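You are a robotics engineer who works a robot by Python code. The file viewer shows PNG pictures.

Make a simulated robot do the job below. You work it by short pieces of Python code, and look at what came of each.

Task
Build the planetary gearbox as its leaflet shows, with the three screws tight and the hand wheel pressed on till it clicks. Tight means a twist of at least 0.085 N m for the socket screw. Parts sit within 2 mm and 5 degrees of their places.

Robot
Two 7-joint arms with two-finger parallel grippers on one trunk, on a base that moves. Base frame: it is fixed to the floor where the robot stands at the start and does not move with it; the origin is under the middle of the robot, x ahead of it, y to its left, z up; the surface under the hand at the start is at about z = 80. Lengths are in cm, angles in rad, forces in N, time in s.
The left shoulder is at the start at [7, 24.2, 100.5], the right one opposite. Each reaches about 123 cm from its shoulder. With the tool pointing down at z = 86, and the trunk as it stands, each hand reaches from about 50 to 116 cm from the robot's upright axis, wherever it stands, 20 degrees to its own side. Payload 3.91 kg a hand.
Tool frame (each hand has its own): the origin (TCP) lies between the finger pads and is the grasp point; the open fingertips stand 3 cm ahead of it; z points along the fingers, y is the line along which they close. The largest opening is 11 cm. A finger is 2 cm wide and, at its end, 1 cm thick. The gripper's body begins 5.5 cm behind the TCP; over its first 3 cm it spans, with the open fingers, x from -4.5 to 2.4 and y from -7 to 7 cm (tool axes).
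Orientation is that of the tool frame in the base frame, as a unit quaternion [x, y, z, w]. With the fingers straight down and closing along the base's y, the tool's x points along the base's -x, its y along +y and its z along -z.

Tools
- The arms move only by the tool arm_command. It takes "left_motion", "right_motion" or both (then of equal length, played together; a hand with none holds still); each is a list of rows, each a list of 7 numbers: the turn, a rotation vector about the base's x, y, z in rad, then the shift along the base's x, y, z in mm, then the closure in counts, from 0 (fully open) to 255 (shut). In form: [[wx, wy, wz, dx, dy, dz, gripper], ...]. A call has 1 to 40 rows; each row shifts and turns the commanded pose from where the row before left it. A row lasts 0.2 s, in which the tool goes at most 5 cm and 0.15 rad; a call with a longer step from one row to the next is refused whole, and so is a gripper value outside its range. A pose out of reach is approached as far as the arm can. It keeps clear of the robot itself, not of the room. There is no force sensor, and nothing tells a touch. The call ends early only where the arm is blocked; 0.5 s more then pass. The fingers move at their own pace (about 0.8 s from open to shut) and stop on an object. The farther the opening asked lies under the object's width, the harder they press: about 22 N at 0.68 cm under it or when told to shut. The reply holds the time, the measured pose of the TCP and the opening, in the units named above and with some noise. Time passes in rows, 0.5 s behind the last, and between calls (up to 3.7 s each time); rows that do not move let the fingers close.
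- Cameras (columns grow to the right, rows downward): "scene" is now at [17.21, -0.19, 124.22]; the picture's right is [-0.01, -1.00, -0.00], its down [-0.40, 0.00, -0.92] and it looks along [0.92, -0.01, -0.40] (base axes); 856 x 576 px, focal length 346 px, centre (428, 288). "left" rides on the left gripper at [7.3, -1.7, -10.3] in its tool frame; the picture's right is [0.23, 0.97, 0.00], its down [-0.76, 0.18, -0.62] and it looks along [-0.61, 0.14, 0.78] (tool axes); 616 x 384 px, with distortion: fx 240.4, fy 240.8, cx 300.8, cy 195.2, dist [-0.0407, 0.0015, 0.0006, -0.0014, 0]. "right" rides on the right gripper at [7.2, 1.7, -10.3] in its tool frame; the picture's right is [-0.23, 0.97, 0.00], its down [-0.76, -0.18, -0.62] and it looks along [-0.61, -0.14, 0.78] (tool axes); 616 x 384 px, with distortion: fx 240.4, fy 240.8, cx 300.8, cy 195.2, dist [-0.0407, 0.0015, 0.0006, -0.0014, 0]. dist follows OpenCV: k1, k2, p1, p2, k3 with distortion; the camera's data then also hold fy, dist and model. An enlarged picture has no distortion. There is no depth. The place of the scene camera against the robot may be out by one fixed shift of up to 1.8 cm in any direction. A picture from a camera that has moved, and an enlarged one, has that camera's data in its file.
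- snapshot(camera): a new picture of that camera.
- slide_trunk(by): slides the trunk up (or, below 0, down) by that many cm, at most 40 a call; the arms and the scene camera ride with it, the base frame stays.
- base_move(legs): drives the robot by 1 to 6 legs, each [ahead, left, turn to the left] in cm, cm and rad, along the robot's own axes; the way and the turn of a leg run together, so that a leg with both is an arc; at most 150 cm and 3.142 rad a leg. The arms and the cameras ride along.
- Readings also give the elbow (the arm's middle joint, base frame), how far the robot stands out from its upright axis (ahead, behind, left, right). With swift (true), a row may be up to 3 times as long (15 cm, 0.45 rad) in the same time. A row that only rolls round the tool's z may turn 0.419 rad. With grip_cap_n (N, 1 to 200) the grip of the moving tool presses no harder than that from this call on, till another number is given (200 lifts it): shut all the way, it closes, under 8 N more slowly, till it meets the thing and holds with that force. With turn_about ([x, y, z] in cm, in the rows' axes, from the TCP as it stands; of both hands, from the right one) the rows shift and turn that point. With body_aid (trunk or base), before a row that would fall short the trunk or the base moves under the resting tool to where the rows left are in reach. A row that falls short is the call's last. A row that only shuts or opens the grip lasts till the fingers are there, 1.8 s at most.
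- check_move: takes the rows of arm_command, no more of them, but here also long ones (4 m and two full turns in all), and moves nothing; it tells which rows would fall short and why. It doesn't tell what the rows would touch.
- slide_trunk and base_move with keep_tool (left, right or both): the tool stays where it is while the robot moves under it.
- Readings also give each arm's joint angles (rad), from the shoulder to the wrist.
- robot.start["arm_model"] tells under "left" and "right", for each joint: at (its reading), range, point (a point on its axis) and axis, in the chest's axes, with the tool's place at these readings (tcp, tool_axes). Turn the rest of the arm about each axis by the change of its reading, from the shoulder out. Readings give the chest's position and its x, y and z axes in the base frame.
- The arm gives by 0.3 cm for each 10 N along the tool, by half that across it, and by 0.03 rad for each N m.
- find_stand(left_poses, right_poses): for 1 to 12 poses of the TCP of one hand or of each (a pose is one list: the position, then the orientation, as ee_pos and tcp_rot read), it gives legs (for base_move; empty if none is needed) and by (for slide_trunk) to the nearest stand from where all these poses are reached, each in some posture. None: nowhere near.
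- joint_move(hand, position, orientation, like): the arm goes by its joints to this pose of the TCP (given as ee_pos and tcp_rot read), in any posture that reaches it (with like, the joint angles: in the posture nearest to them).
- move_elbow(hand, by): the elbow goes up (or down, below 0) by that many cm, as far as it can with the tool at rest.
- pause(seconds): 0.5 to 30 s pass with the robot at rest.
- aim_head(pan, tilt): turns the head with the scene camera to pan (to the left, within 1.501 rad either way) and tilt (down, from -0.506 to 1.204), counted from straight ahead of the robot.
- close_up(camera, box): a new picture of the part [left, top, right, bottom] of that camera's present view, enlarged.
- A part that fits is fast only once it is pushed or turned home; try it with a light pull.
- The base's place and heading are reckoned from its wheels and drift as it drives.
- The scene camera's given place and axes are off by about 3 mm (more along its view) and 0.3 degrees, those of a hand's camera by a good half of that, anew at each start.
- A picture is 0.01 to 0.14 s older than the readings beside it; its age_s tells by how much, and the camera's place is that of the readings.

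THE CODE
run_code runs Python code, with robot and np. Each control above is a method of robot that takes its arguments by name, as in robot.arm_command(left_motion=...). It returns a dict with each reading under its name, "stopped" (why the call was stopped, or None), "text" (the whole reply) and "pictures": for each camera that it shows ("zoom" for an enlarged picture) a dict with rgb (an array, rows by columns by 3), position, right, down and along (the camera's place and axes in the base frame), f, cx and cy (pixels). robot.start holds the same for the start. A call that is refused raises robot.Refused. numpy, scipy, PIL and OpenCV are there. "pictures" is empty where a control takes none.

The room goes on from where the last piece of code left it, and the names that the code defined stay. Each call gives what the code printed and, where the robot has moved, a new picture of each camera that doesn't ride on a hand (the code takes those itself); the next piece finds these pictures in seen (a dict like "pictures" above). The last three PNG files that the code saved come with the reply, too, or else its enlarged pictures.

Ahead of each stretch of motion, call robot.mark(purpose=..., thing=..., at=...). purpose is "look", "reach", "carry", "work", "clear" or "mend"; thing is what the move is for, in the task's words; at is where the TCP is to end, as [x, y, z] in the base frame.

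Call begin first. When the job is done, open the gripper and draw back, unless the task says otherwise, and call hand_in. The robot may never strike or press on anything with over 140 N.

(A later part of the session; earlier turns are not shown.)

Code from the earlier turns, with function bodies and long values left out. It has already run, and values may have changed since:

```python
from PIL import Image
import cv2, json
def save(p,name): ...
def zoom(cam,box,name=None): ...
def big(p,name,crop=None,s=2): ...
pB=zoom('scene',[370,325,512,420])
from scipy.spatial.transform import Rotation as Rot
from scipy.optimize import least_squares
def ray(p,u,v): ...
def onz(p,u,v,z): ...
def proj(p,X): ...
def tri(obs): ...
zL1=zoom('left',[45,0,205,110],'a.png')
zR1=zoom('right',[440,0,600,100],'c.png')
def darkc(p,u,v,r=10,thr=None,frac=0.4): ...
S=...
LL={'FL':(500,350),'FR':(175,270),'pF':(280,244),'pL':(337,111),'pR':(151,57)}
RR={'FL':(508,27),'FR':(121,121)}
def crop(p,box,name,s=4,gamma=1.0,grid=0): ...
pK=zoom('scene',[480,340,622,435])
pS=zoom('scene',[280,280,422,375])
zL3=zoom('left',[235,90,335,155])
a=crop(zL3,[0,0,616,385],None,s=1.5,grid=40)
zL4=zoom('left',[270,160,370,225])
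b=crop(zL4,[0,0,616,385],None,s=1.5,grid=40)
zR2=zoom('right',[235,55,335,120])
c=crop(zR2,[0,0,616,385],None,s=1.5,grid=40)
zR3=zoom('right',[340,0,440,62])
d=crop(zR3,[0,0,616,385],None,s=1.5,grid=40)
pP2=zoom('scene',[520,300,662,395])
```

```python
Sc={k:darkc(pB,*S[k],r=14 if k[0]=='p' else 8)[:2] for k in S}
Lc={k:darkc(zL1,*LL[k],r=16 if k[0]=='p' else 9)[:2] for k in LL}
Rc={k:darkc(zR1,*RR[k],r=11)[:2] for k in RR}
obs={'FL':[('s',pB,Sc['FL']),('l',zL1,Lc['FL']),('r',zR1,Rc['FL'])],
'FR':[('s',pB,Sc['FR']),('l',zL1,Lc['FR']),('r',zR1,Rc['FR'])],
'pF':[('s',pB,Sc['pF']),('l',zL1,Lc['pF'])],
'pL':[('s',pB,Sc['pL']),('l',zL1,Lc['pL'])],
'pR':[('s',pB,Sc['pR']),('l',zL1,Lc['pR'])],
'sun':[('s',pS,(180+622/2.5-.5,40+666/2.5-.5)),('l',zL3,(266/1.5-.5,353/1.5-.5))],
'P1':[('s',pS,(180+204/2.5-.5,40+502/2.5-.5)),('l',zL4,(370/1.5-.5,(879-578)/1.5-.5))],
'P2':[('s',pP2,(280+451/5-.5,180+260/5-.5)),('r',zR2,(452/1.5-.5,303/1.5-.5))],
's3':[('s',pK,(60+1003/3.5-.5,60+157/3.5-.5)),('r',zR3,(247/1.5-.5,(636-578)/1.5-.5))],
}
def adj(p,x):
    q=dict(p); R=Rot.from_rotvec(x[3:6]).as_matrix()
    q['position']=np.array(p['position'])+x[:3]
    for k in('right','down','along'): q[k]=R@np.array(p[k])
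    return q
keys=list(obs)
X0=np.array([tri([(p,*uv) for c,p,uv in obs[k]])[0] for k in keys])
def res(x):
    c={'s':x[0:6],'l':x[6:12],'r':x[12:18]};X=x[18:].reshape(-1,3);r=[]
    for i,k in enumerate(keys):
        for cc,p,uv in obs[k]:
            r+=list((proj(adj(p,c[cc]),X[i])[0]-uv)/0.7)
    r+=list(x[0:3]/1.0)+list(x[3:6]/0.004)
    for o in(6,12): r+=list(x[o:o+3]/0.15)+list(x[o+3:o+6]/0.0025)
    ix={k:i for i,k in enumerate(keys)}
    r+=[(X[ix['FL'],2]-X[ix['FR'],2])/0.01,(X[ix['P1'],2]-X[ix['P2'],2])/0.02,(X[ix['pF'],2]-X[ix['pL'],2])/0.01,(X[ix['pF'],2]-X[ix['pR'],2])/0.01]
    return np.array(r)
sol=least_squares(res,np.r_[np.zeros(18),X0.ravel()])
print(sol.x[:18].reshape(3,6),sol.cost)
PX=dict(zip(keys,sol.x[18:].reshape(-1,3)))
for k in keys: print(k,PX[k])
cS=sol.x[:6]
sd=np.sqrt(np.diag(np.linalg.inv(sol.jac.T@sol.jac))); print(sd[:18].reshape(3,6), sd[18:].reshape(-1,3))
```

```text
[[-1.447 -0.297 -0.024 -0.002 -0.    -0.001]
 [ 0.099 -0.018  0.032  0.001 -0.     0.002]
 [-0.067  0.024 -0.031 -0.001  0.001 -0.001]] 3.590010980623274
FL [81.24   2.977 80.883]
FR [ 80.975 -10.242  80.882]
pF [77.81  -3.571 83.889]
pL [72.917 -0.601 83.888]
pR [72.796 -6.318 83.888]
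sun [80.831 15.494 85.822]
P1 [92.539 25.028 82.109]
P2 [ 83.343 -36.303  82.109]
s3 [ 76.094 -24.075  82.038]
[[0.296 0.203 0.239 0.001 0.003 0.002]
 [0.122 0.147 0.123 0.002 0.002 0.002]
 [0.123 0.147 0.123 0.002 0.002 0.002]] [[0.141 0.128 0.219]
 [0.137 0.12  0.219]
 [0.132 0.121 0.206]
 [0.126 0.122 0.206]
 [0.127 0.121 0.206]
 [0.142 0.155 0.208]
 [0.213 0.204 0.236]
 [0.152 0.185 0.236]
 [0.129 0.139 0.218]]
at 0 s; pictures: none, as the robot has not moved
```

```python
def circ(c,r,z=None,n=72):
    t=np.linspace(0,2*np.pi,n+1); z=c[2] if z is None else z
    return np.stack([c[0]+r*np.cos(t),c[1]+r*np.sin(t),np.full_like(t,z)],1)
def over(p,box,name,curves,s=3,gamma=1.0,grid=0,dots=True):
    im=crop(p,box,None,s=s,gamma=gamma,grid=grid)
    cols=[(0,255,0),(255,0,255),(0,255,255),(255,128,0),(255,255,255)]
    for i,C in enumerate(curves):
        uv=(proj(p,C)-np.array(box[:2])+0.5)*s-0.5
        if dots:
            for q in uv: cv2.circle(im,(int(round(q[0]*16)),int(round(q[1]*16))),16,cols[i%5],-1,cv2.LINE_AA,4)
        else: cv2.polylines(im,[np.round(uv*16).astype(np.int32)],False,cols[i%5],1,cv2.LINE_AA,4)
    if name: Image.fromarray(im).save(name)
    return im
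def zat(p,u,v,xy):
    o,d=ray(p,u,v); t=((np.array(xy[:2])-o[:2])@d[:2])/(d[:2]@d[:2]); return o+t*d
C0=(PX['pF']+PX['pL']+PX['pR'])/3; print(C0)
aB=adj(pB,cS)
# heights
print('pin bottom front',zat(aB,670/1.6,320/1.6,PX['pF'][:2]-[0.7,0]))
print('stub top',zat(aB,671/1.6,354/1.6,C0[:2]))
for nm,uv in dict(discfront=(672,598),discback=(672,221),discl=(360,410),discr=(983,412)).items(): print(nm,onz(aB,uv[0]/1.6,uv[1]/1.6,81.1)-C0)
print('plate front top',onz(aB,277/1.6,665/1.6,80.7),onz(aB,1081/1.6,670/1.6,80.7),'bottom',onz(aB,277/1.6,687/1.6,79.9),onz(aB,1081/1.6,692/1.6,79.9))
cur=[circ(PX[k],0.7,83.75) for k in('pF','pL','pR')]+[circ(PX[k],0.7,81.1) for k in('pF','pL','pR')]+[circ(C0,6.6,81.1),circ(C0,0.4,81.1),circ(C0,0.4,81.95)]
over(aB,[160,100,700,450],'a.png',cur,s=2.5)
aS=adj(pS,cS)
cur=[circ(PX['sun'],0.6,85.7),circ(PX['sun'],0.6,80.95),circ(PX['sun'],1.7,80.9),circ(PX['sun'],1.7,79.9),circ(PX['P1'],1.15),circ(PX['P1'],0.725),circ(PX['P1'],2.0,80.9),circ(PX['P1'],2.0,79.9)]
over(aS,[180,200,520,490],'b.png',cur,s=3.5)
pR_=zoom('scene',[235,335,377,430]); aRg=adj(pR_,cS); crop(aRg,[30,90,810,470],'c.png',s=1.8,gamma=0.7,grid=40)
```

```text
[74.507 -3.497 83.889]
pin bottom front [77.109 -3.598 81.222]
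stub top [74.507 -3.5   82.181]
discfront [-6.507  0.225 -2.789]
discback [ 6.694 -0.314 -2.789]
discl [-0.435  6.593 -2.789]
discr [-0.604 -6.608 -2.789]
plate front top [66.603  4.361 80.7  ] [ 66.34  -11.049  80.7  ] bottom [66.911  4.407 79.9  ] [ 66.647 -11.147  79.9  ]
at 0 s; pictures: a.png, b.png, c.png
```

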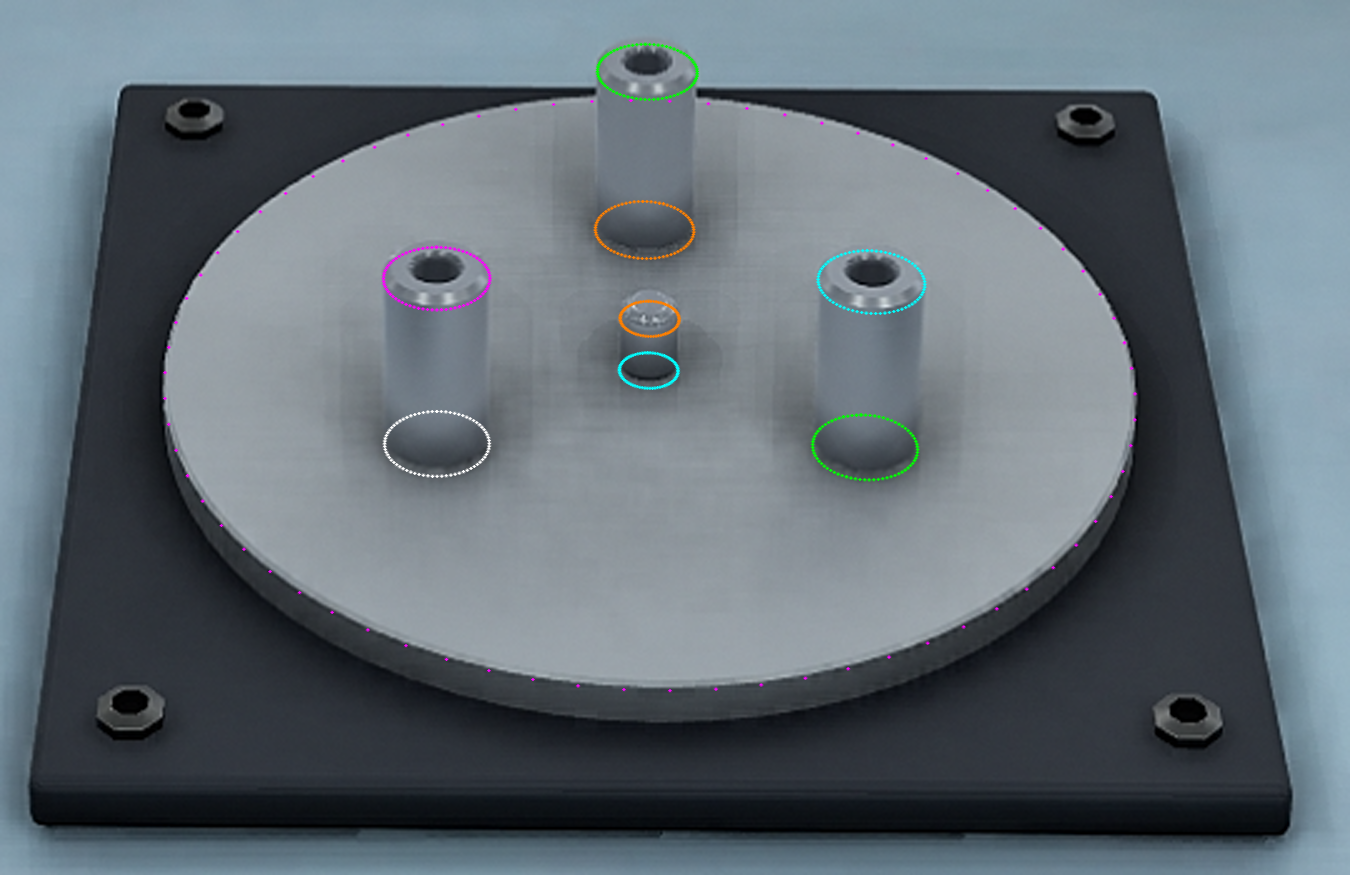

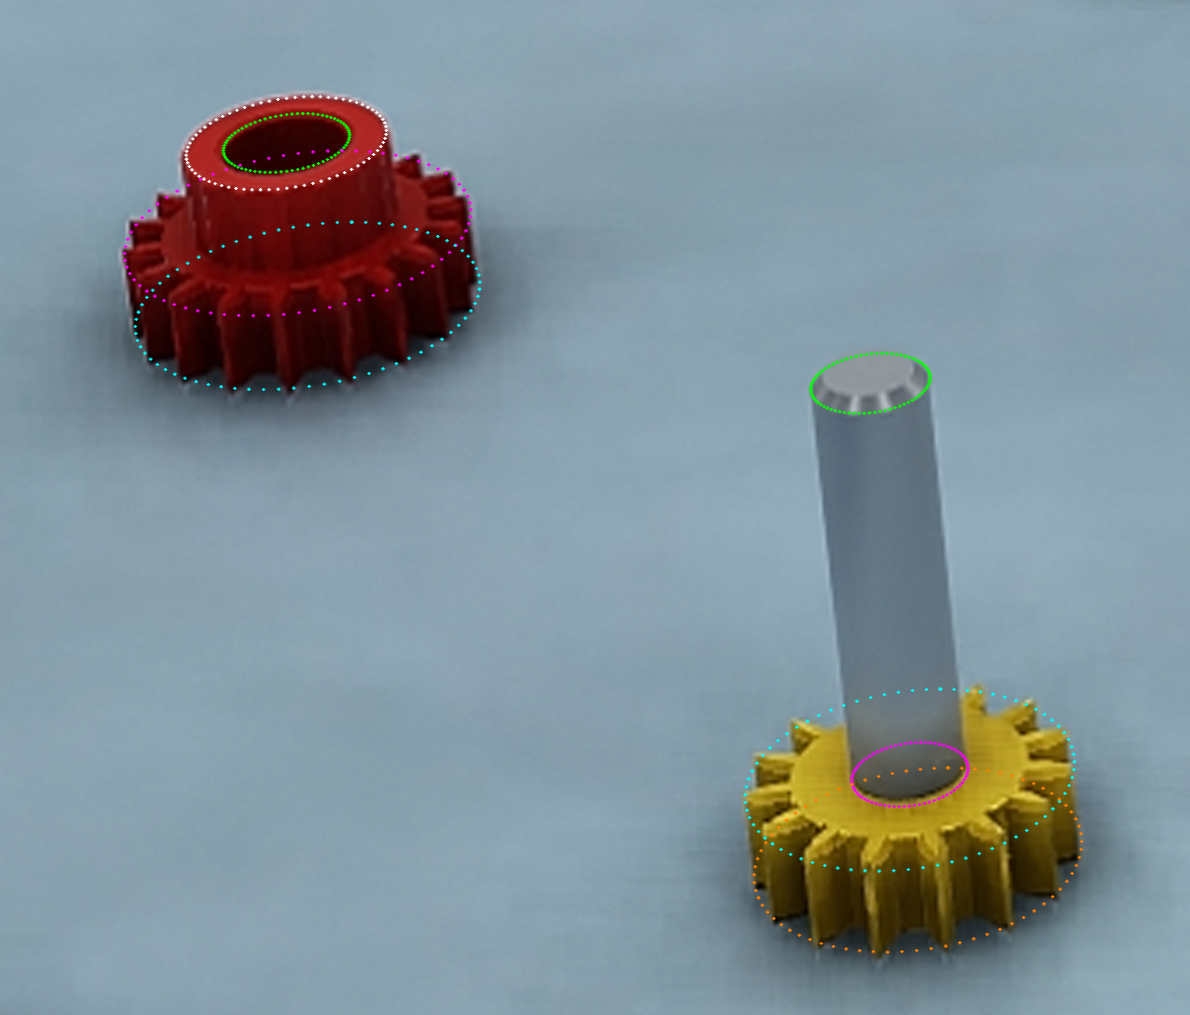

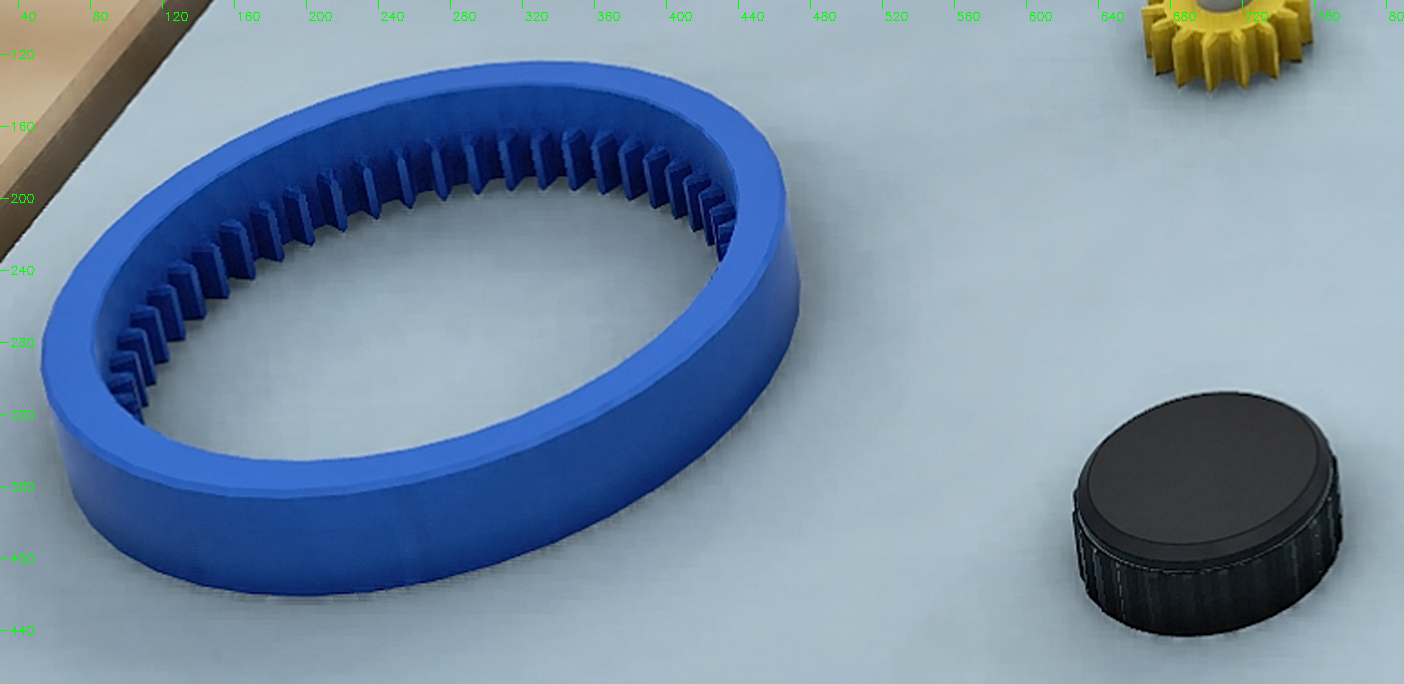

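```python
pF1=zoom('scene',[245,185,387,280]); aF1=adj(pF1,cS)
def tool2base(r,h):
    return np.array(r[h+'_ee_pos'],float),Rot.from_quat(r[h+'_tcp_rot'])
P,R=tool2base(robot.start,'left')
def fing(P,R,w):
    cs=[]
    for s in(1,-1):
        pts=np.array([[1,s*w/2,0],[1,s*w/2,3],[1,s*(w/2+1),3],[-1,s*(w/2+1),3],[-1,s*w/2,3],[1,s*w/2,3],[-1,s*w/2,3],[-1,s*w/2,0]])
        cs.append(P+R.apply(pts))
    return cs
over(aF1,[100,150,750,560],'a.png',fing(P,R,11),s=2,gamma=0.7,dots=False)
z1=zoom('left',[140,105,240,185]); z2=zoom('left',[350,145,450,225])
a=over(z1,[0,0,616,385],None,fing(P,R,11),s=1.5,gamma=0.6,dots=False); b=over(z2,[0,0,616,385],None,fing(P,R,11),s=1.5,gamma=0.6,dots=False)
Image.fromarray(np.vstack([a,b])).save('b.png')
for i in range(4):
    r=robot.snapshot(camera='left'); print(r.keys() if i==0 else '',r.get('left_ee_pos'),r.get('left_tcp_rot'),r['pictures']['left']['position'],r['pictures']['left']['along'])
```

```text
dict_keys(['stopped', 'text', 'taken', 'pictures']) None None [ 67.2   17.38 115.54] [ 0.606  0.142 -0.783]
 None None [ 67.2   17.38 115.54] [ 0.606  0.142 -0.783]
 None None [ 67.2   17.38 115.54] [ 0.606  0.142 -0.783]
 None None [ 67.2   17.38 115.54] [ 0.606  0.142 -0.783]
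at 0 s; pictures: a.png, b.png
```

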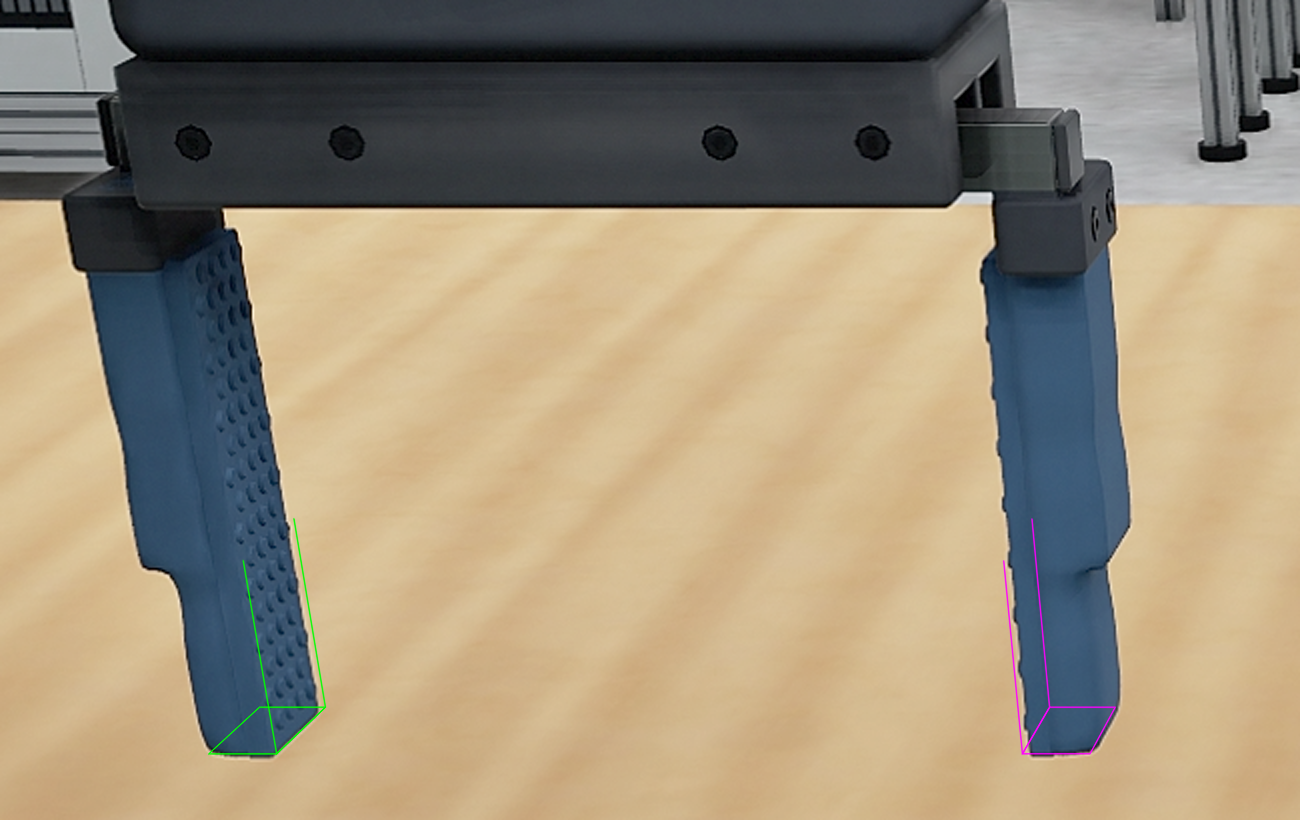

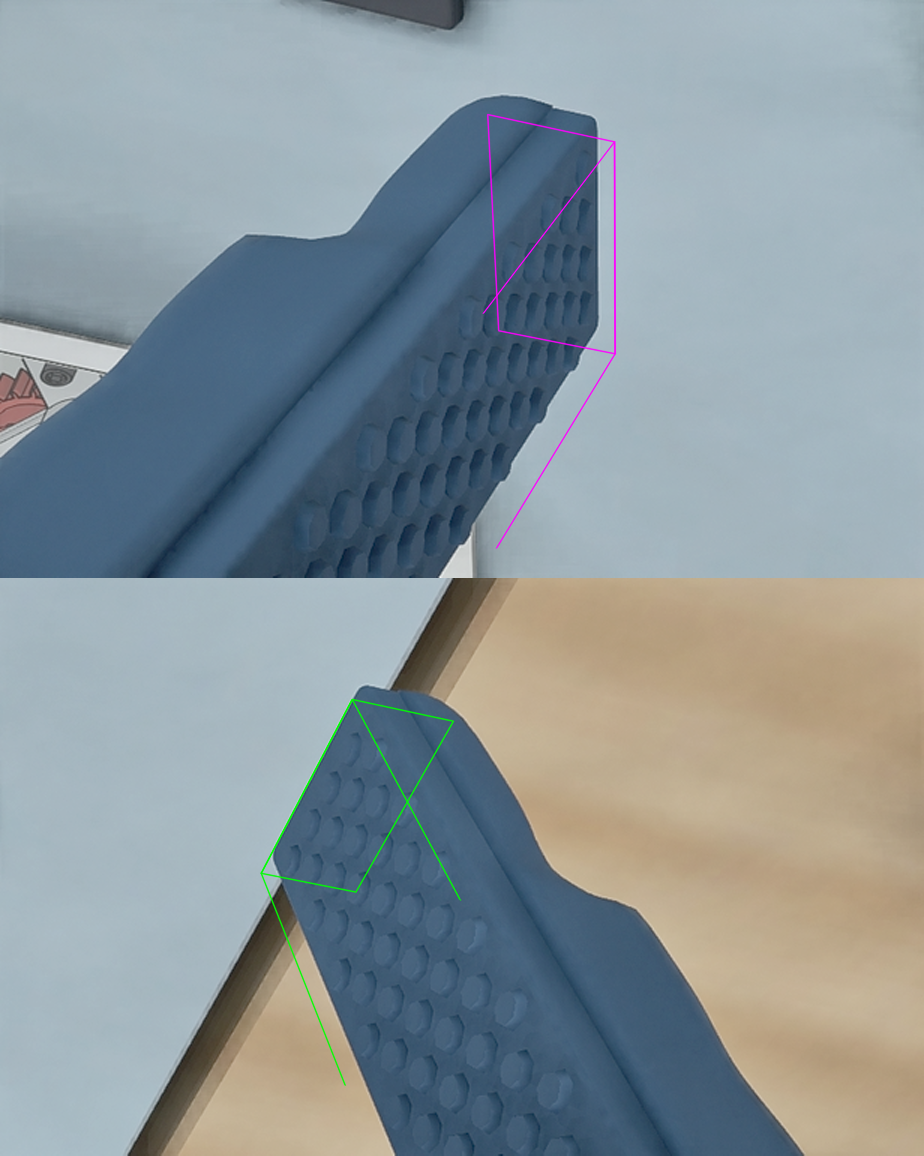

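```python
from scipy.spatial.transform import Slerp
RD=Rot.from_quat([0,1,0,0])
def down(yaw_deg=0): return Rot.from_euler('z',yaw_deg,degrees=True)*RD
def cnt(w): return float(np.clip(255*(1-w/11.0),0,255))
cmd={h:dict(p=np.array(robot.start[h+'_ee_pos'],float),R=down(0),g=0.0) for h in('left','right')}
last=robot.start
def W(p=None,R=None,g=None,v=3.5,b=2.0,w=0.14,d=None): return dict(p=p,R=R,g=g,v=v,b=b,w=w,d=d)
def plan(h,wps,acc=1.4):
    c=cmd[h]; P=[c['p'].copy()];Rs=[c['R']];G=[c['g']];V=[];B=[0];Wm=[]
    for w in wps:
        if w['d'] is not None: P.append(P[-1]+np.array(w['d'],float))
        else: P.append(P[-1].copy() if w['p'] is None else np.array(w['p'],float))
        Rs.append(Rs[-1] if w['R'] is None else w['R']); G.append(G[-1] if w['g'] is None else w['g']); V.append(w['v']);B.append(w['b']);Wm.append(w['w'])
    n=len(wps);N=200
    s=np.linspace(0,n,n*N+1); k=np.minimum(s.astype(int),n-1); f=s-k
    P=np.array(P); pos=P[k]*(1-f[:,None])+P[k+1]*f[:,None]
    Ls=np.linalg.norm(np.diff(P,axis=0),axis=1)
    for i in range(1,n):
        b=min(B[i],0.5*Ls[i-1],0.5*Ls[i])
        if b>1e-3:
            fa=b/Ls[i-1];fb=b/Ls[i];A=P[i]+(P[i-1]-P[i])*fa;E=P[i]+(P[i+1]-P[i])*fb
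            m=(s>=i-fa)&(s<=i+fb); t=np.where(s[m]<i,0.5*(s[m]-(i-fa))/fa,0.5+0.5*(s[m]-i)/fb)[:,None]
            pos[m]=(1-t)**2*A+2*t*(1-t)*P[i]+t*t*E
    sl=Slerp(np.arange(n+1),Rot.concatenate(Rs)); ang=np.array([(Rs[i+1]*Rs[i].inv()).magnitude() for i in range(n)])
    dp=np.linalg.norm(np.diff(pos,axis=0),axis=1); kk=k[:-1]; da=ang[kk]/N
    dt0=np.maximum(np.maximum(dp/np.array(V)[kk],da/np.array(Wm)[kk]),1e-6)
    ds=np.maximum(np.maximum(dp,da*8),1e-7); vl=ds/dt0
    v=vl.copy(); v[0]=min(v[0],0.5); v[-1]=min(v[-1],0.3)
    for i in range(1,len(v)): v[i]=min(v[i],np.sqrt(v[i-1]**2+2*acc*ds[i]))
    for i in range(len(v)-2,-1,-1): v[i]=min(v[i],np.sqrt(v[i+1]**2+2*acc*ds[i]))
    T=np.r_[0,np.cumsum(ds/v)]; m=max(1,int(np.ceil(T[-1])))
    ss=np.interp(np.linspace(0,T[-1],m+1),T,s); ss[-1]=n
    pp=np.stack([np.interp(ss,s,pos[:,j]) for j in range(3)],1); rr=sl(ss); gg=np.interp(ss,np.arange(n+1),G)
    return [list((rr[i+1]*rr[i].inv()).as_rotvec())+list((pp[i+1]-pp[i])*10)+[float(gg[i+1])] for i in range(m)]
def advance(h,rows):
    c=cmd[h]
    for r in rows:
        c['R']=Rot.from_rotvec(r[:3])*c['R']; c['p']=c['p']+np.array(r[3:6])/10; c['g']=r[6]
def report(r,hs):
    for h in hs:
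        P,R=tool2base(r,h)
        print(h,'t',r.get('t'),'pos',P,'err',P-cmd[h]['p'],'roterr',(R*cmd[h]['R'].inv()).as_rotvec(),'open',r[h+'_opening'],'q',r[h+'_joint angles'])
    if r['stopped']: print('STOPPED',r['stopped'],r['text'])
def send(left=None,right=None,quiet=False,**kw):
    global last
    d={h:[list(map(float,x)) for x in rows] for h,rows in(('left',left),('right',right)) if rows}
    n=max(len(v) for v in d.values())
    for h in d: d[h]+= [[0,0,0,0,0,0,d[h][-1][6]]]*(n-len(d[h]))
    for i in range(0,n,40):
        r=robot.arm_command(**{h+'_motion':d[h][i:i+40] for h in d},**kw); last=r
        for h in d: advance(h,d[h][i:i+40])
        if r['stopped']: break
    if not quiet or r['stopped']: report(r,list(d))
    return r
def go(h,*wps,**kw): return send(**{h:plan(h,wps)},**kw)
def grip(h,g,**kw): return send(**{h:[[0,0,0,0,0,0,g]]},**kw)
def chk(h,rows): 
    r=robot.check_move(**{h+'_motion':[list(map(float,x)) for x in rows]}); print(r['text'])
rows=plan('left',[W([80.83,15.49,91.5],g=cnt(3.6))]); print(np.array(rows)); chk('left',rows)
robot.mark(purpose='reach',thing='sun gear',at=[80.83,15.49,86.0])
r=send(left=rows); print(r['text']); print(r['pictures'].keys())
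p=robot.snapshot(camera='left')['pictures']['left']; big(p,'a.png'); print(p['position'],p['along'])
```

```text
[[  0.      0.      0.      3.955  -2.235  -8.674  10.925]
 [  0.      0.      0.      8.92   -5.042 -19.564  35.566]
 [  0.      0.      0.     12.915  -7.3   -28.325  71.242]
 [  0.      0.      0.     13.26   -7.495 -29.082 107.871]
 [  0.      0.      0.     12.375  -6.995 -27.141 142.056]
 [  0.      0.      0.      7.806  -4.412 -17.12  163.619]
 [  0.      0.      0.      2.869  -1.622  -6.293 171.545]]
every row is in reach
left t 2.5 pos [80.78 15.5  91.76] err [-0.05  0.01  0.26] roterr [0.004 0.002 0.   ] open 3.59 q [1.655, 0.689, -1.471, 1.709, -1.494, 1.71, -2.114]
t: 2.5
left_ee_pos: [80.78, 15.5, 91.76]
left_tcp_rot: [0.0, 1.0, 0.002, -0.001]
left_opening: 3.59
left_joint angles: [1.655, 0.689, -1.471, 1.709, -1.494, 1.71, -2.114]
left_elbow: [50.87, 56.03, 104.53]
right_ee_pos: [82.21, -33.54, 107.9]
right_tcp_rot: [0.001, 1.0, 0.0, -0.002]
right_opening: 11.02
right_joint angles: [1.676, 0.824, -1.196, 1.555, -1.506, 2.016, -2.384]
right_elbow: [45.78, -61.51, 105.79]
left joints allow a turn about the tool's z of: [0.873, -5.061]
trunk travel left (down, up): [-45.0, 49.0]
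robot x, y, heading: [-0.06, 0.14, 0.001]
stands out: [89.0, 27.0, 64.3, 71.2]
chest position: [1.05, -0.13, 100.32]
chest axes: [[0.9999, -0.0001, -0.0106], [0.0001, 1.0, 0.0008], [0.0106, -0.0008, 0.9999]]
head pan, tilt: [-0.009, 0.401]
dict_keys([])
[ 73.34  13.73 102.14] [ 0.605  0.146 -0.783]
at 3 s; pictures: scene, a.png
```

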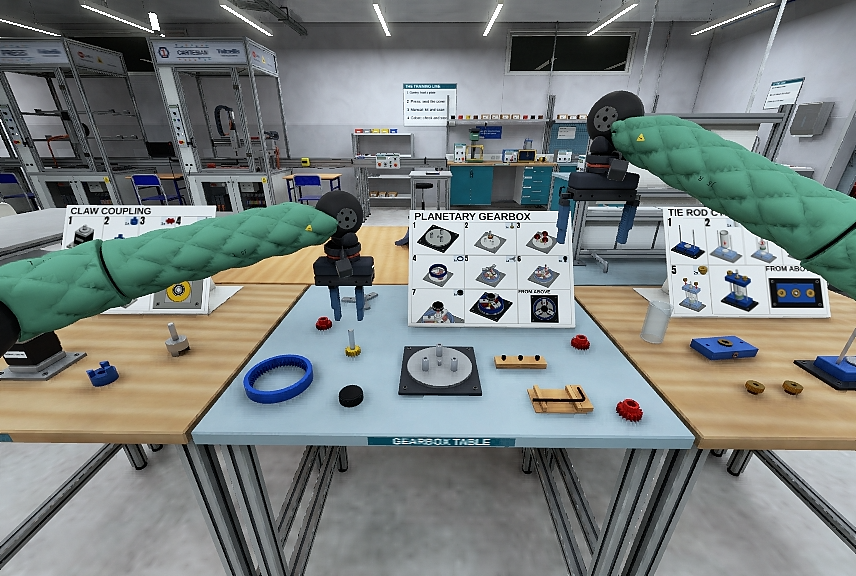

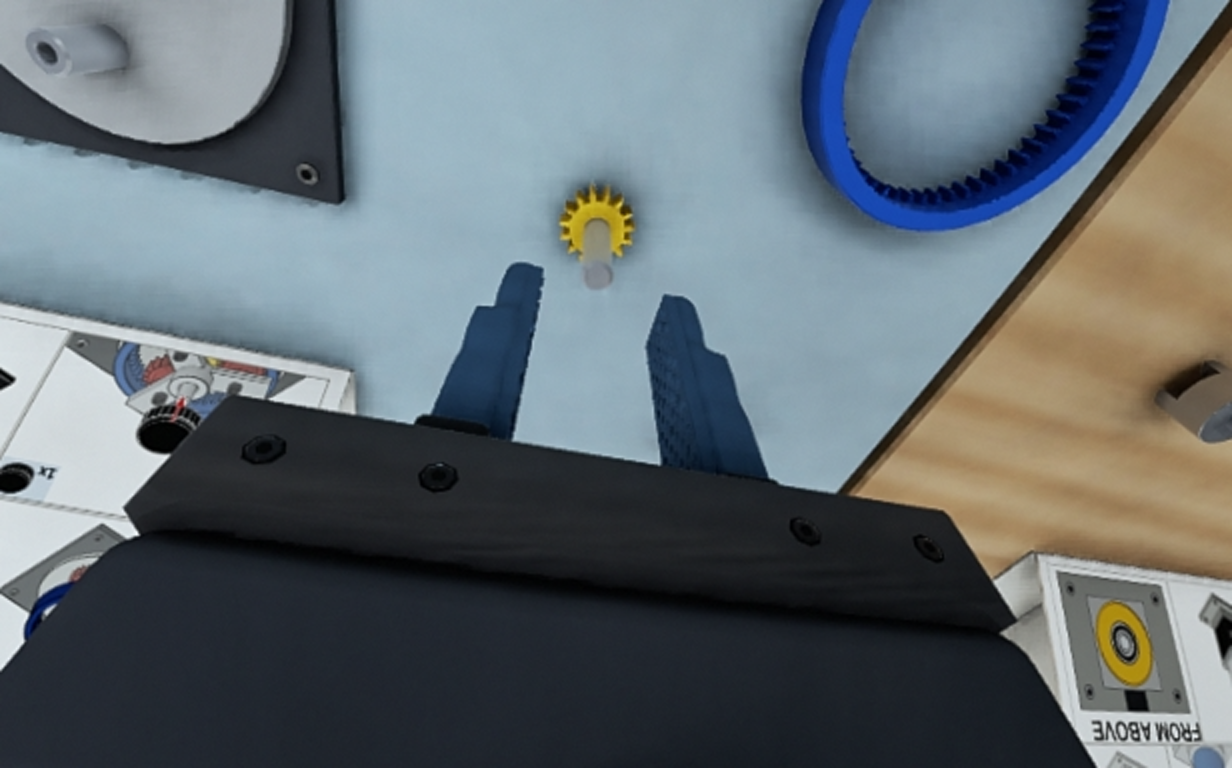

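```python
zA=zoom('left',[248,85,351,149]); crop(zA,[120,0,500,385],'a.png',s=3,grid=20)
zB=zoom('left',[0,0,180,112]); crop(zB,[0,0,616,385],'b.png',s=2,grid=40)
print(zA['position'],zA['f'],zB['position'],zB['f'])
sS=zoom('scene',[280,280,422,375]); print(sS['position'],sS['along'],pS['position'],pS['along'])
over(adj(sS,cS),[180,40,640,490],'c.png',[circ(PX['sun'],0.6,85.7),circ(PX['P1'],1.15)]+fing(*tool2base(last,'left'),3.6),s=2.5,dots=False)
```

```text
[ 73.34  13.73 102.14] 1421.1 [ 73.34  13.73 102.14] 701.7
[ 17.23  -0.2  124.02] [ 0.916 -0.008 -0.4  ] [ 17.21  -0.19 124.22] [ 0.916 -0.008 -0.4  ]
at 3 s; pictures: a.png, b.png, c.png
```

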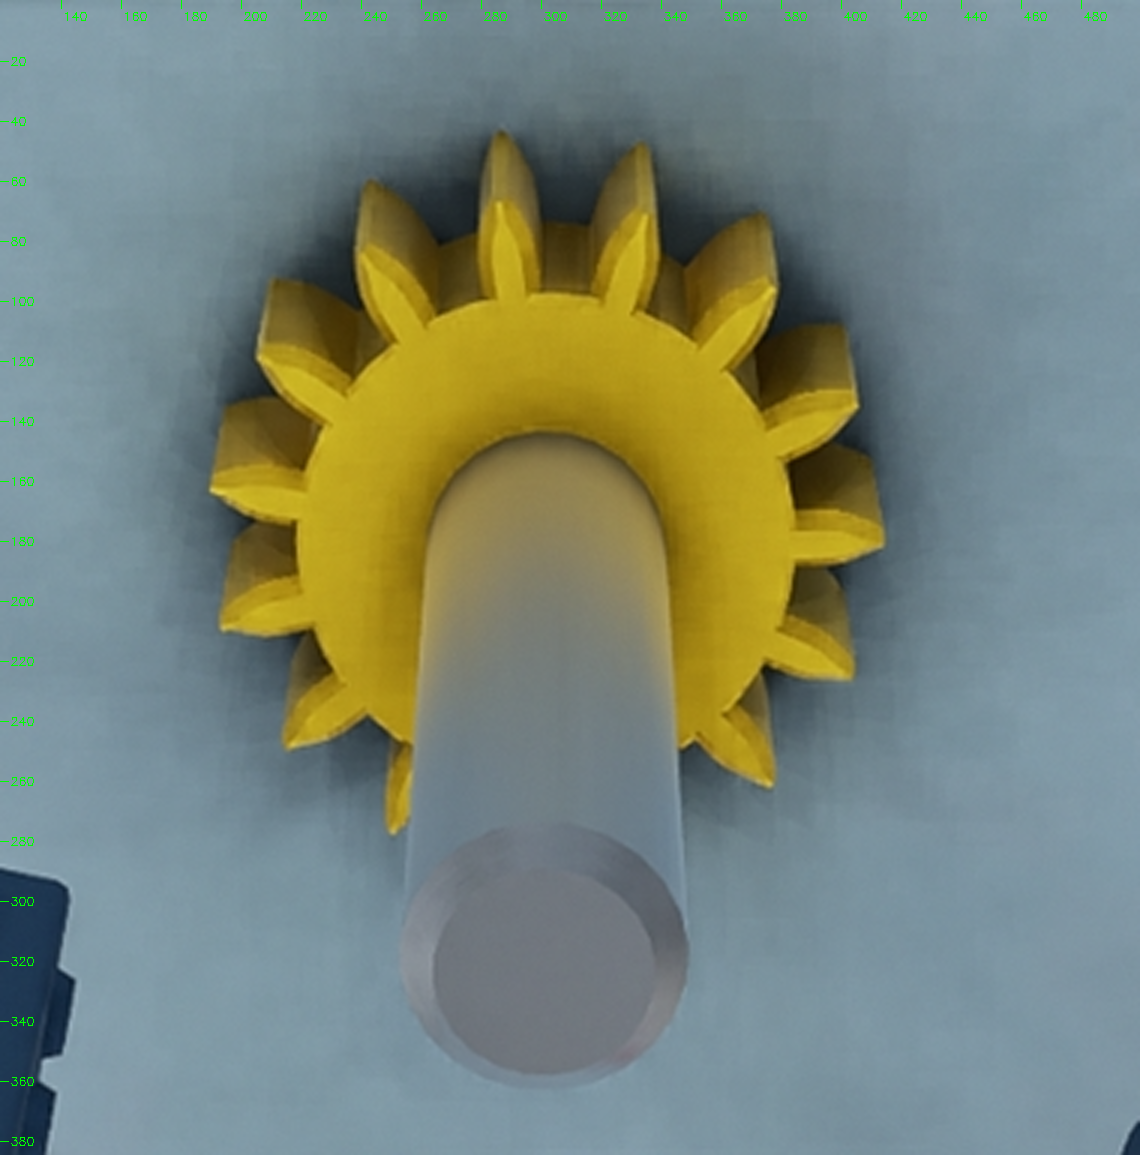

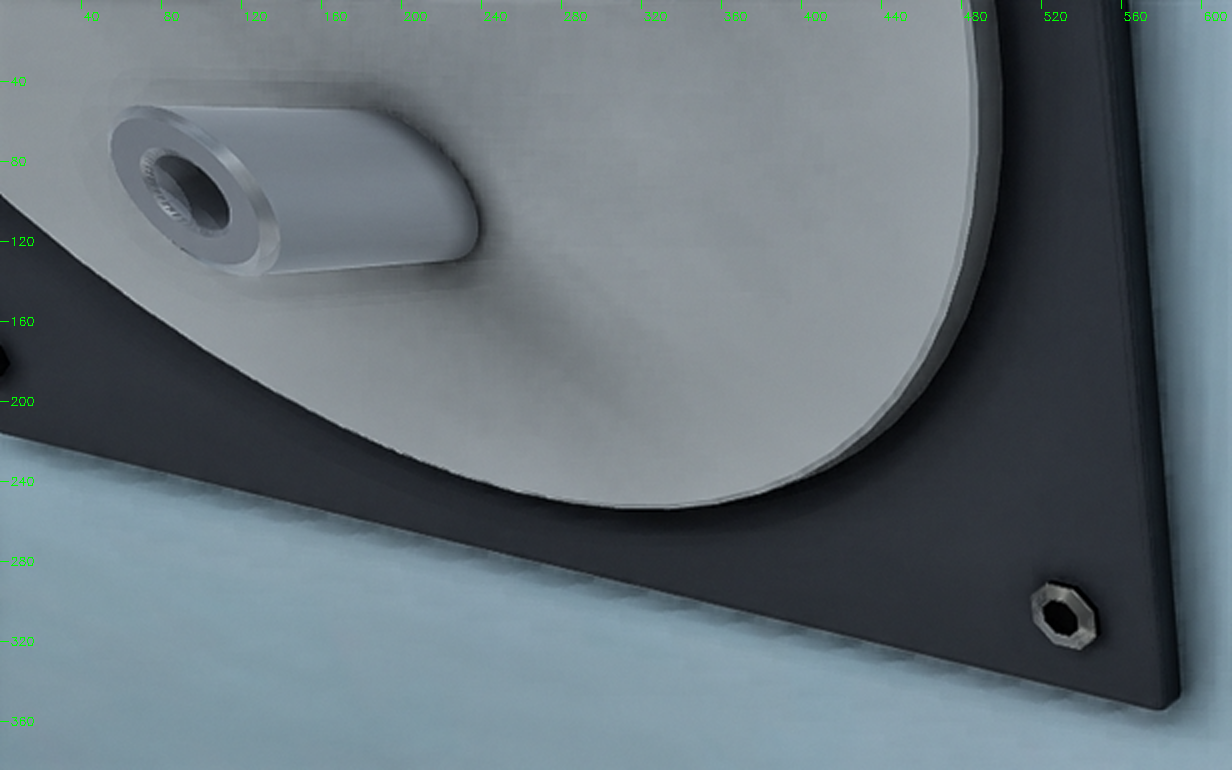

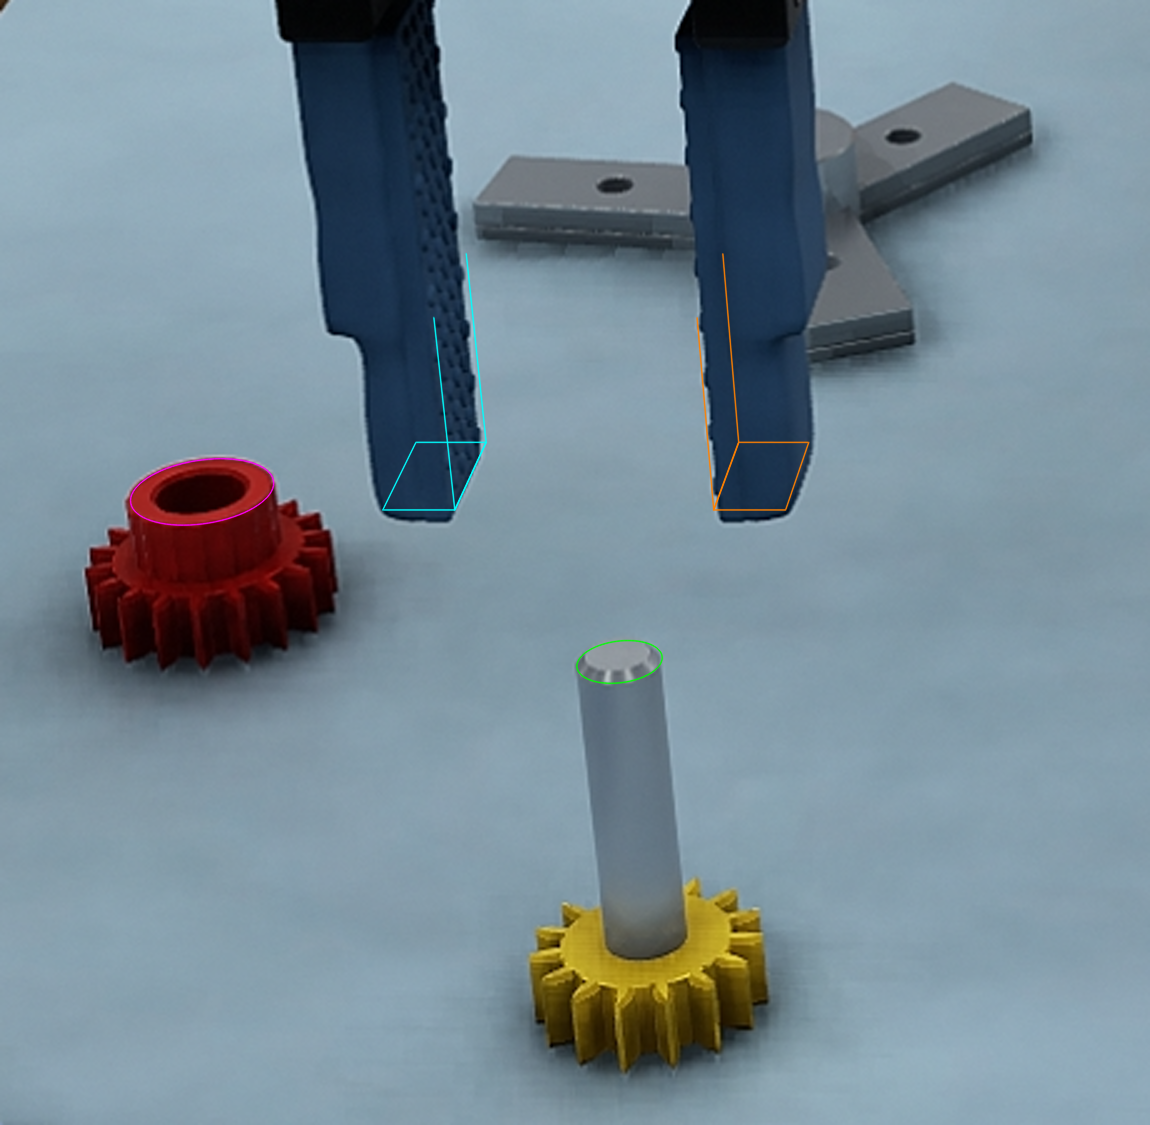

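```python
cL=sol.x[6:12]; cR=sol.x[12:18]
uvA=(120+544/3-.5,971/3-.5)
print(tri([(zL3,266/1.5-.5,353/1.5-.5),(zA,*uvA)]))
print(tri([(adj(zL3,cL),266/1.5-.5,353/1.5-.5),(adj(zA,cL),*uvA)]))
print(tri([(adj(pS,cS),180+622/2.5-.5,40+666/2.5-.5),(adj(zA,cL),*uvA)]))
fl=darkc(zB,530,309,r=16); print(fl)
print(tri([(adj(zL1,cL),*Lc['FL']),(adj(zB,cL),*fl[:2])]), PX['FL'])
print(onz(adj(zB,cL),*fl[:2],PX['FL'][2]), onz(adj(zB,cL),186/2-.5,191/2-.5,83.95),PX['pF'])
print(onz(adj(zA,cL),*uvA,85.82),onz(adj(zA,cL),120+546/3-.5,535/3-.5,81.0))
```

```text
(array([80.923, 15.433, 85.492]), [0.06938290650537333, 0.0693829065054041])
(array([81.11 , 15.467, 85.36 ]), [0.06356448885885342, 0.06356448885886073])
(array([80.996, 15.472, 85.735]), [0.04466902073666546, 0.04466902073665866])
(np.float64(529.8108108108108), np.float64(308.5810810810811), 222)
(array([81.26 ,  2.999, 81.018]), [0.06399352624361353, 0.06399352624363498]) [81.24   2.977 80.883]
[81.375  2.898 80.883] [77.92 -3.63 83.95] [77.81  -3.571 83.889]
[80.968 15.42  85.82 ] [80.897 15.407 81.   ]
at 3 s; pictures: none, as the robot has not moved
```

```python
go('left',W([80.92,15.45,86.1],g=cnt(2.6),v=2.0))
grip('left',255)
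zS0=zoom('left',[235,100,395,200]); crop(zS0,[0,0,616,385],'a.png',s=2,grid=40); print(zS0['position'],zS0['along'])
sS=zoom('scene',[280,280,422,375])
over(adj(sS,cS),[330,200,540,490],'b.png',[circ(PX['sun'],0.6,85.7)]+fing(*tool2base(last,'left'),last['left_opening']),s=3,dots=False)
```

```text
left t 4.2 pos [80.68 15.42 86.18] err [-0.24 -0.03  0.08] roterr [ 0.    -0.002  0.   ] open 2.6 q [1.592, 0.7, -1.497, 1.728, -1.552, 1.646, -2.114]
left t 4.7 pos [80.68 15.44 86.19] err [-0.24 -0.01  0.09] roterr [0. 0. 0.] open 1.1 q [1.592, 0.7, -1.497, 1.728, -1.552, 1.648, -2.114]
[73.3  13.86 96.45] [ 0.609  0.141 -0.781]
at 5 s; pictures: scene, a.png, b.png
```

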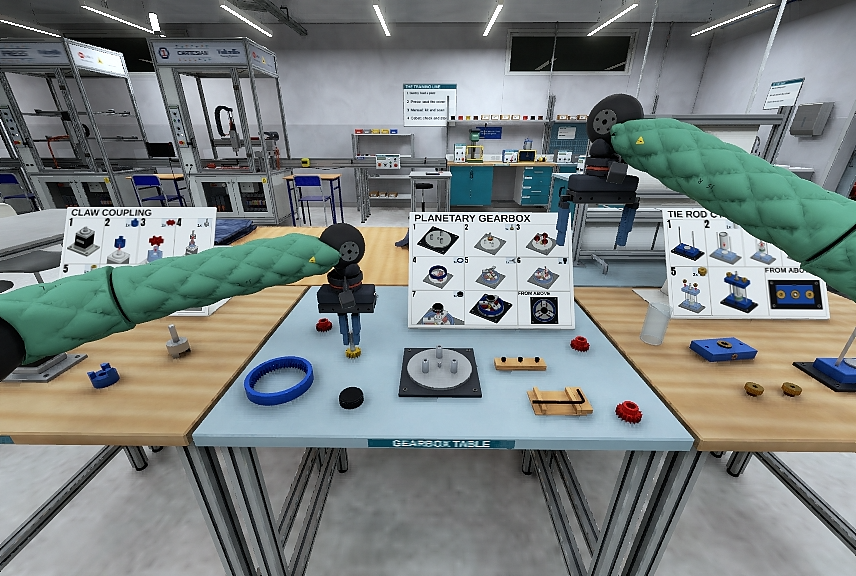

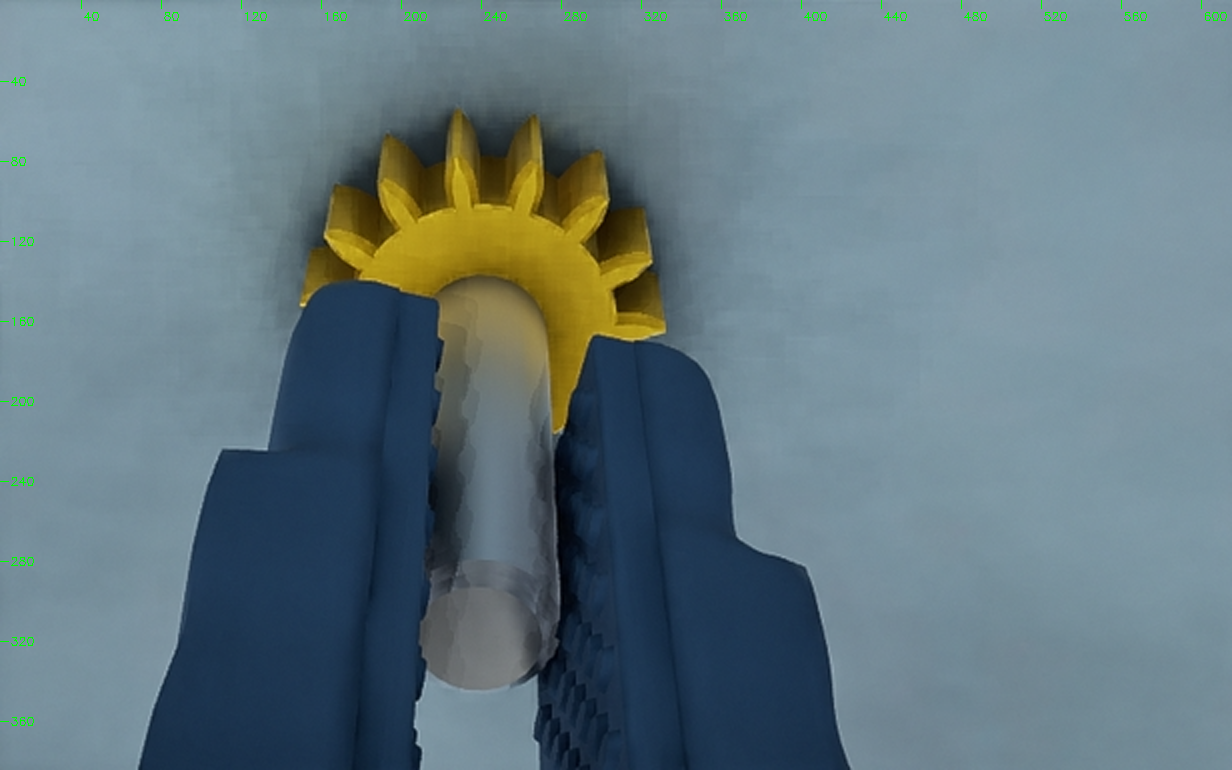

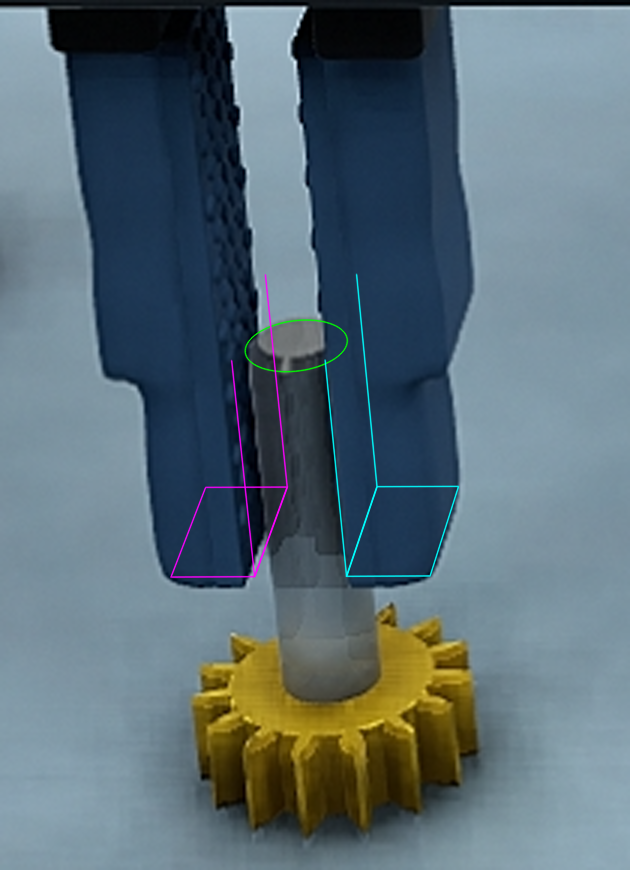

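```python
from scipy.optimize import minimize
def gear_polys(kind):
    if kind=='sun': n,rp,h=15,1.5,1.1
    else: n,rp,h=18,1.8,1.0
    prof=[(rp-0.3,0.15),(rp-0.1,0.15),(rp,0.125),(rp+0.1,0.08),(rp+0.2,0.025)]
    t=[]
    for r,w in prof:
        for s in(1,-1): t+=[[r,s*w,0],[r,s*w,h-0.15],[min(r,rp+0.17),s*w*0.4,h]]
    t=np.array(t); out=[Rot.from_euler('z',2*np.pi*i/n).apply(t) for i in range(n)]
    out.append(np.vstack([circ([0,0,0],rp-0.255,n=36),circ([0,0,h],rp-0.255,n=36)]))
    if kind=='planet': out.append(np.vstack([circ([0,0,h],1.18,n=36),circ([0,0,2.2],1.17,n=36)]))
    return out
GP={k:gear_polys(k) for k in('sun','planet')}
def render(p,polys,pos,R,box,ss=3):
    Wd,Hd=box[2]-box[0],box[3]-box[1]; m=np.zeros((Hd*ss,Wd*ss),np.uint8)
    allp=np.vstack(polys); uv=(proj(p,pos+R.apply(allp))-np.array(box[:2])+0.5)*ss-0.5; i=0
    for q in polys:
        hh=cv2.convexHull(np.round(uv[i:i+len(q)]*16).astype(np.int32)); i+=len(q)
        cv2.fillConvexPoly(m,hh,255,cv2.LINE_8,4)
    return cv2.resize(m,(Wd,Hd),interpolation=cv2.INTER_AREA).astype(np.float32)/255
def masks(p):
    im=np.asarray(p['rgb']).astype(np.float32); r,g,b=im[...,0],im[...,1],im[...,2]; s=r+g+b+15
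    yel=np.clip(((np.minimum(r,g)-b)/s+0.02)/0.12,0,1)*(g>0.55*r)
    red=np.clip(((r-np.maximum(g,b))/s-0.03)/0.2,0,1)*(g<0.55*r+8)
    fin=((b-r)/s>0.17)&(b<170)
    return dict(sun=yel,planet=red,finger=fin)
def fitgear(p,kind,x0,free=(0,1,3),ign=None,name=None,scan=True,extra_ign=None):
    # x=[x,y,zbottom,phase deg, tiltx, tilty]
    x0=np.array(list(x0)+[0]*(6-len(x0)),float); M=masks(p); polys=GP[kind]; n=15 if kind=='sun' else 18
    uv=proj(p,x0[:3]+np.vstack(polys)); H,Wd=M[kind].shape
    box=[max(0,int(uv[:,0].min())-25),max(0,int(uv[:,1].min())-25),min(Wd,int(uv[:,0].max())+25),min(H,int(uv[:,1].max())+25)]
    sl=np.s_[box[1]:box[3],box[0]:box[2]]; obs=M[kind][sl].astype(np.float32)
    fm=cv2.morphologyEx(M['finger'][sl].astype(np.uint8),cv2.MORPH_OPEN,np.ones((9,9),np.uint8))
    wt=1-cv2.dilate(fm,np.ones((7,7),np.uint8)).astype(np.float32)
    if kind=='sun': wt*=1-(render(p,[np.vstack([circ([0,0,1.1],0.75),circ([0,0,6],0.75)])],x0[:3],Rot.identity(),box)>0)
    if extra_ign is not None: wt*=1-(render(p,extra_ign,np.zeros(3),Rot.identity(),box)>0)
    if ign is not None: wt*=1-ign[sl]
    def rot(x): return Rot.from_rotvec([np.radians(x[4]),np.radians(x[5]),0])*Rot.from_euler('z',x[3],degrees=True)
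    def rs(x,sg):
        d=render(p,polys,x[:3],rot(x),box)-obs
        return (cv2.GaussianBlur(d*wt,(0,0),sg))[::2,::2].ravel()
    x=x0.copy(); free=list(free); st=np.array([0.01,0.01,0.02,0.4,0.4,0.4])
    def gn(x,fr,sg,it=5):
        for _ in range(it):
            r0=rs(x,sg); J=np.stack([(rs(x+np.eye(6)[j]*st[j],sg)-rs(x-np.eye(6)[j]*st[j],sg))/(2*st[j]) for j in fr],1)
            x=x.copy(); x[fr]-=np.linalg.lstsq(J,r0,rcond=None)[0]
        return x
    if 0 in free: x=gn(x,[0,1],8,4)
    if scan:
        ph=x[3]+np.linspace(-180/n,180/n,12,endpoint=False); x[3]=ph[np.argmin([np.sum(rs(np.r_[x[:3],a,x[4:]],2)**2) for a in ph])]
    x=gn(x,free,3,4); x=gn(x,free,1.2,4)
    c=float(np.sum(rs(x,1.2)**2))
    if name:
        im=crop(p,box,None,s=3,gamma=0.8); m=cv2.resize(render(p,polys,x[:3],rot(x),box),None,fx=3,fy=3,interpolation=cv2.INTER_LINEAR)>0.5
        cs,_=cv2.findContours(m.astype(np.uint8),cv2.RETR_LIST,cv2.CHAIN_APPROX_NONE); cv2.drawContours(im,cs,-1,(0,255,0),1); Image.fromarray(im).save(name)
    return x,c
print(fitgear(zA,'sun',[80.8,15.4,79.9,0],name='a.png'))
print(fitgear(zA,'sun',[80.8,15.4,79.9,0],free=(0,1,2,3)))
print(fitgear(zS0,'sun',[80.8,15.4,79.9,0],name='b.png'))
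print(fitgear(zS0,'sun',[80.8,15.4,79.9,0],free=(0,1,2,3)))
print(fitgear(zL3,'sun',[80.8,15.4,79.9,0]))
print(fitgear(adj(pS,cS),'sun',[80.8,15.4,79.9,0],name='c.png'))
print(fitgear(adj(sS,cS),'sun',[80.8,15.4,79.9,0]))
print(fitgear(zR2,'planet',[83.3,-36.3,79.9,0]),fitgear(adj(pP2,cS),'planet',[83.3,-36.3,79.9,0]))
```

```text
(array([80.858, 15.399, 79.9  ,  8.504,  0.   ,  0.   ]), 77.69119262695312)
(array([80.767, 15.379, 80.184,  8.492,  0.   ,  0.   ]), 41.10124206542969)
(array([80.786, 15.389, 79.9  ,  8.471,  0.   ,  0.   ]), 14.934904098510742)
(array([80.759, 15.382, 79.975,  8.465,  0.   ,  0.   ]), 13.981595039367676)
(array([80.717, 15.444, 79.9  ,  8.435,  0.   ,  0.   ]), 26.827571868896484)
(array([80.791, 15.491, 79.9  ,  8.536,  0.   ,  0.   ]), 7.942684650421143)
(array([80.771, 15.447, 79.9  ,  8.668,  0.   ,  0.   ]), 8.249085426330566)
(array([ 83.509, -36.29 ,  79.9  ,   8.901,   0.   ,   0.   ]), 93.00265502929688) (array([ 83.386, -36.337,  79.9  ,   8.971,   0.   ,   0.   ]), 13.220069885253906)
at 5 s; pictures: a.png, b.png, c.png
```

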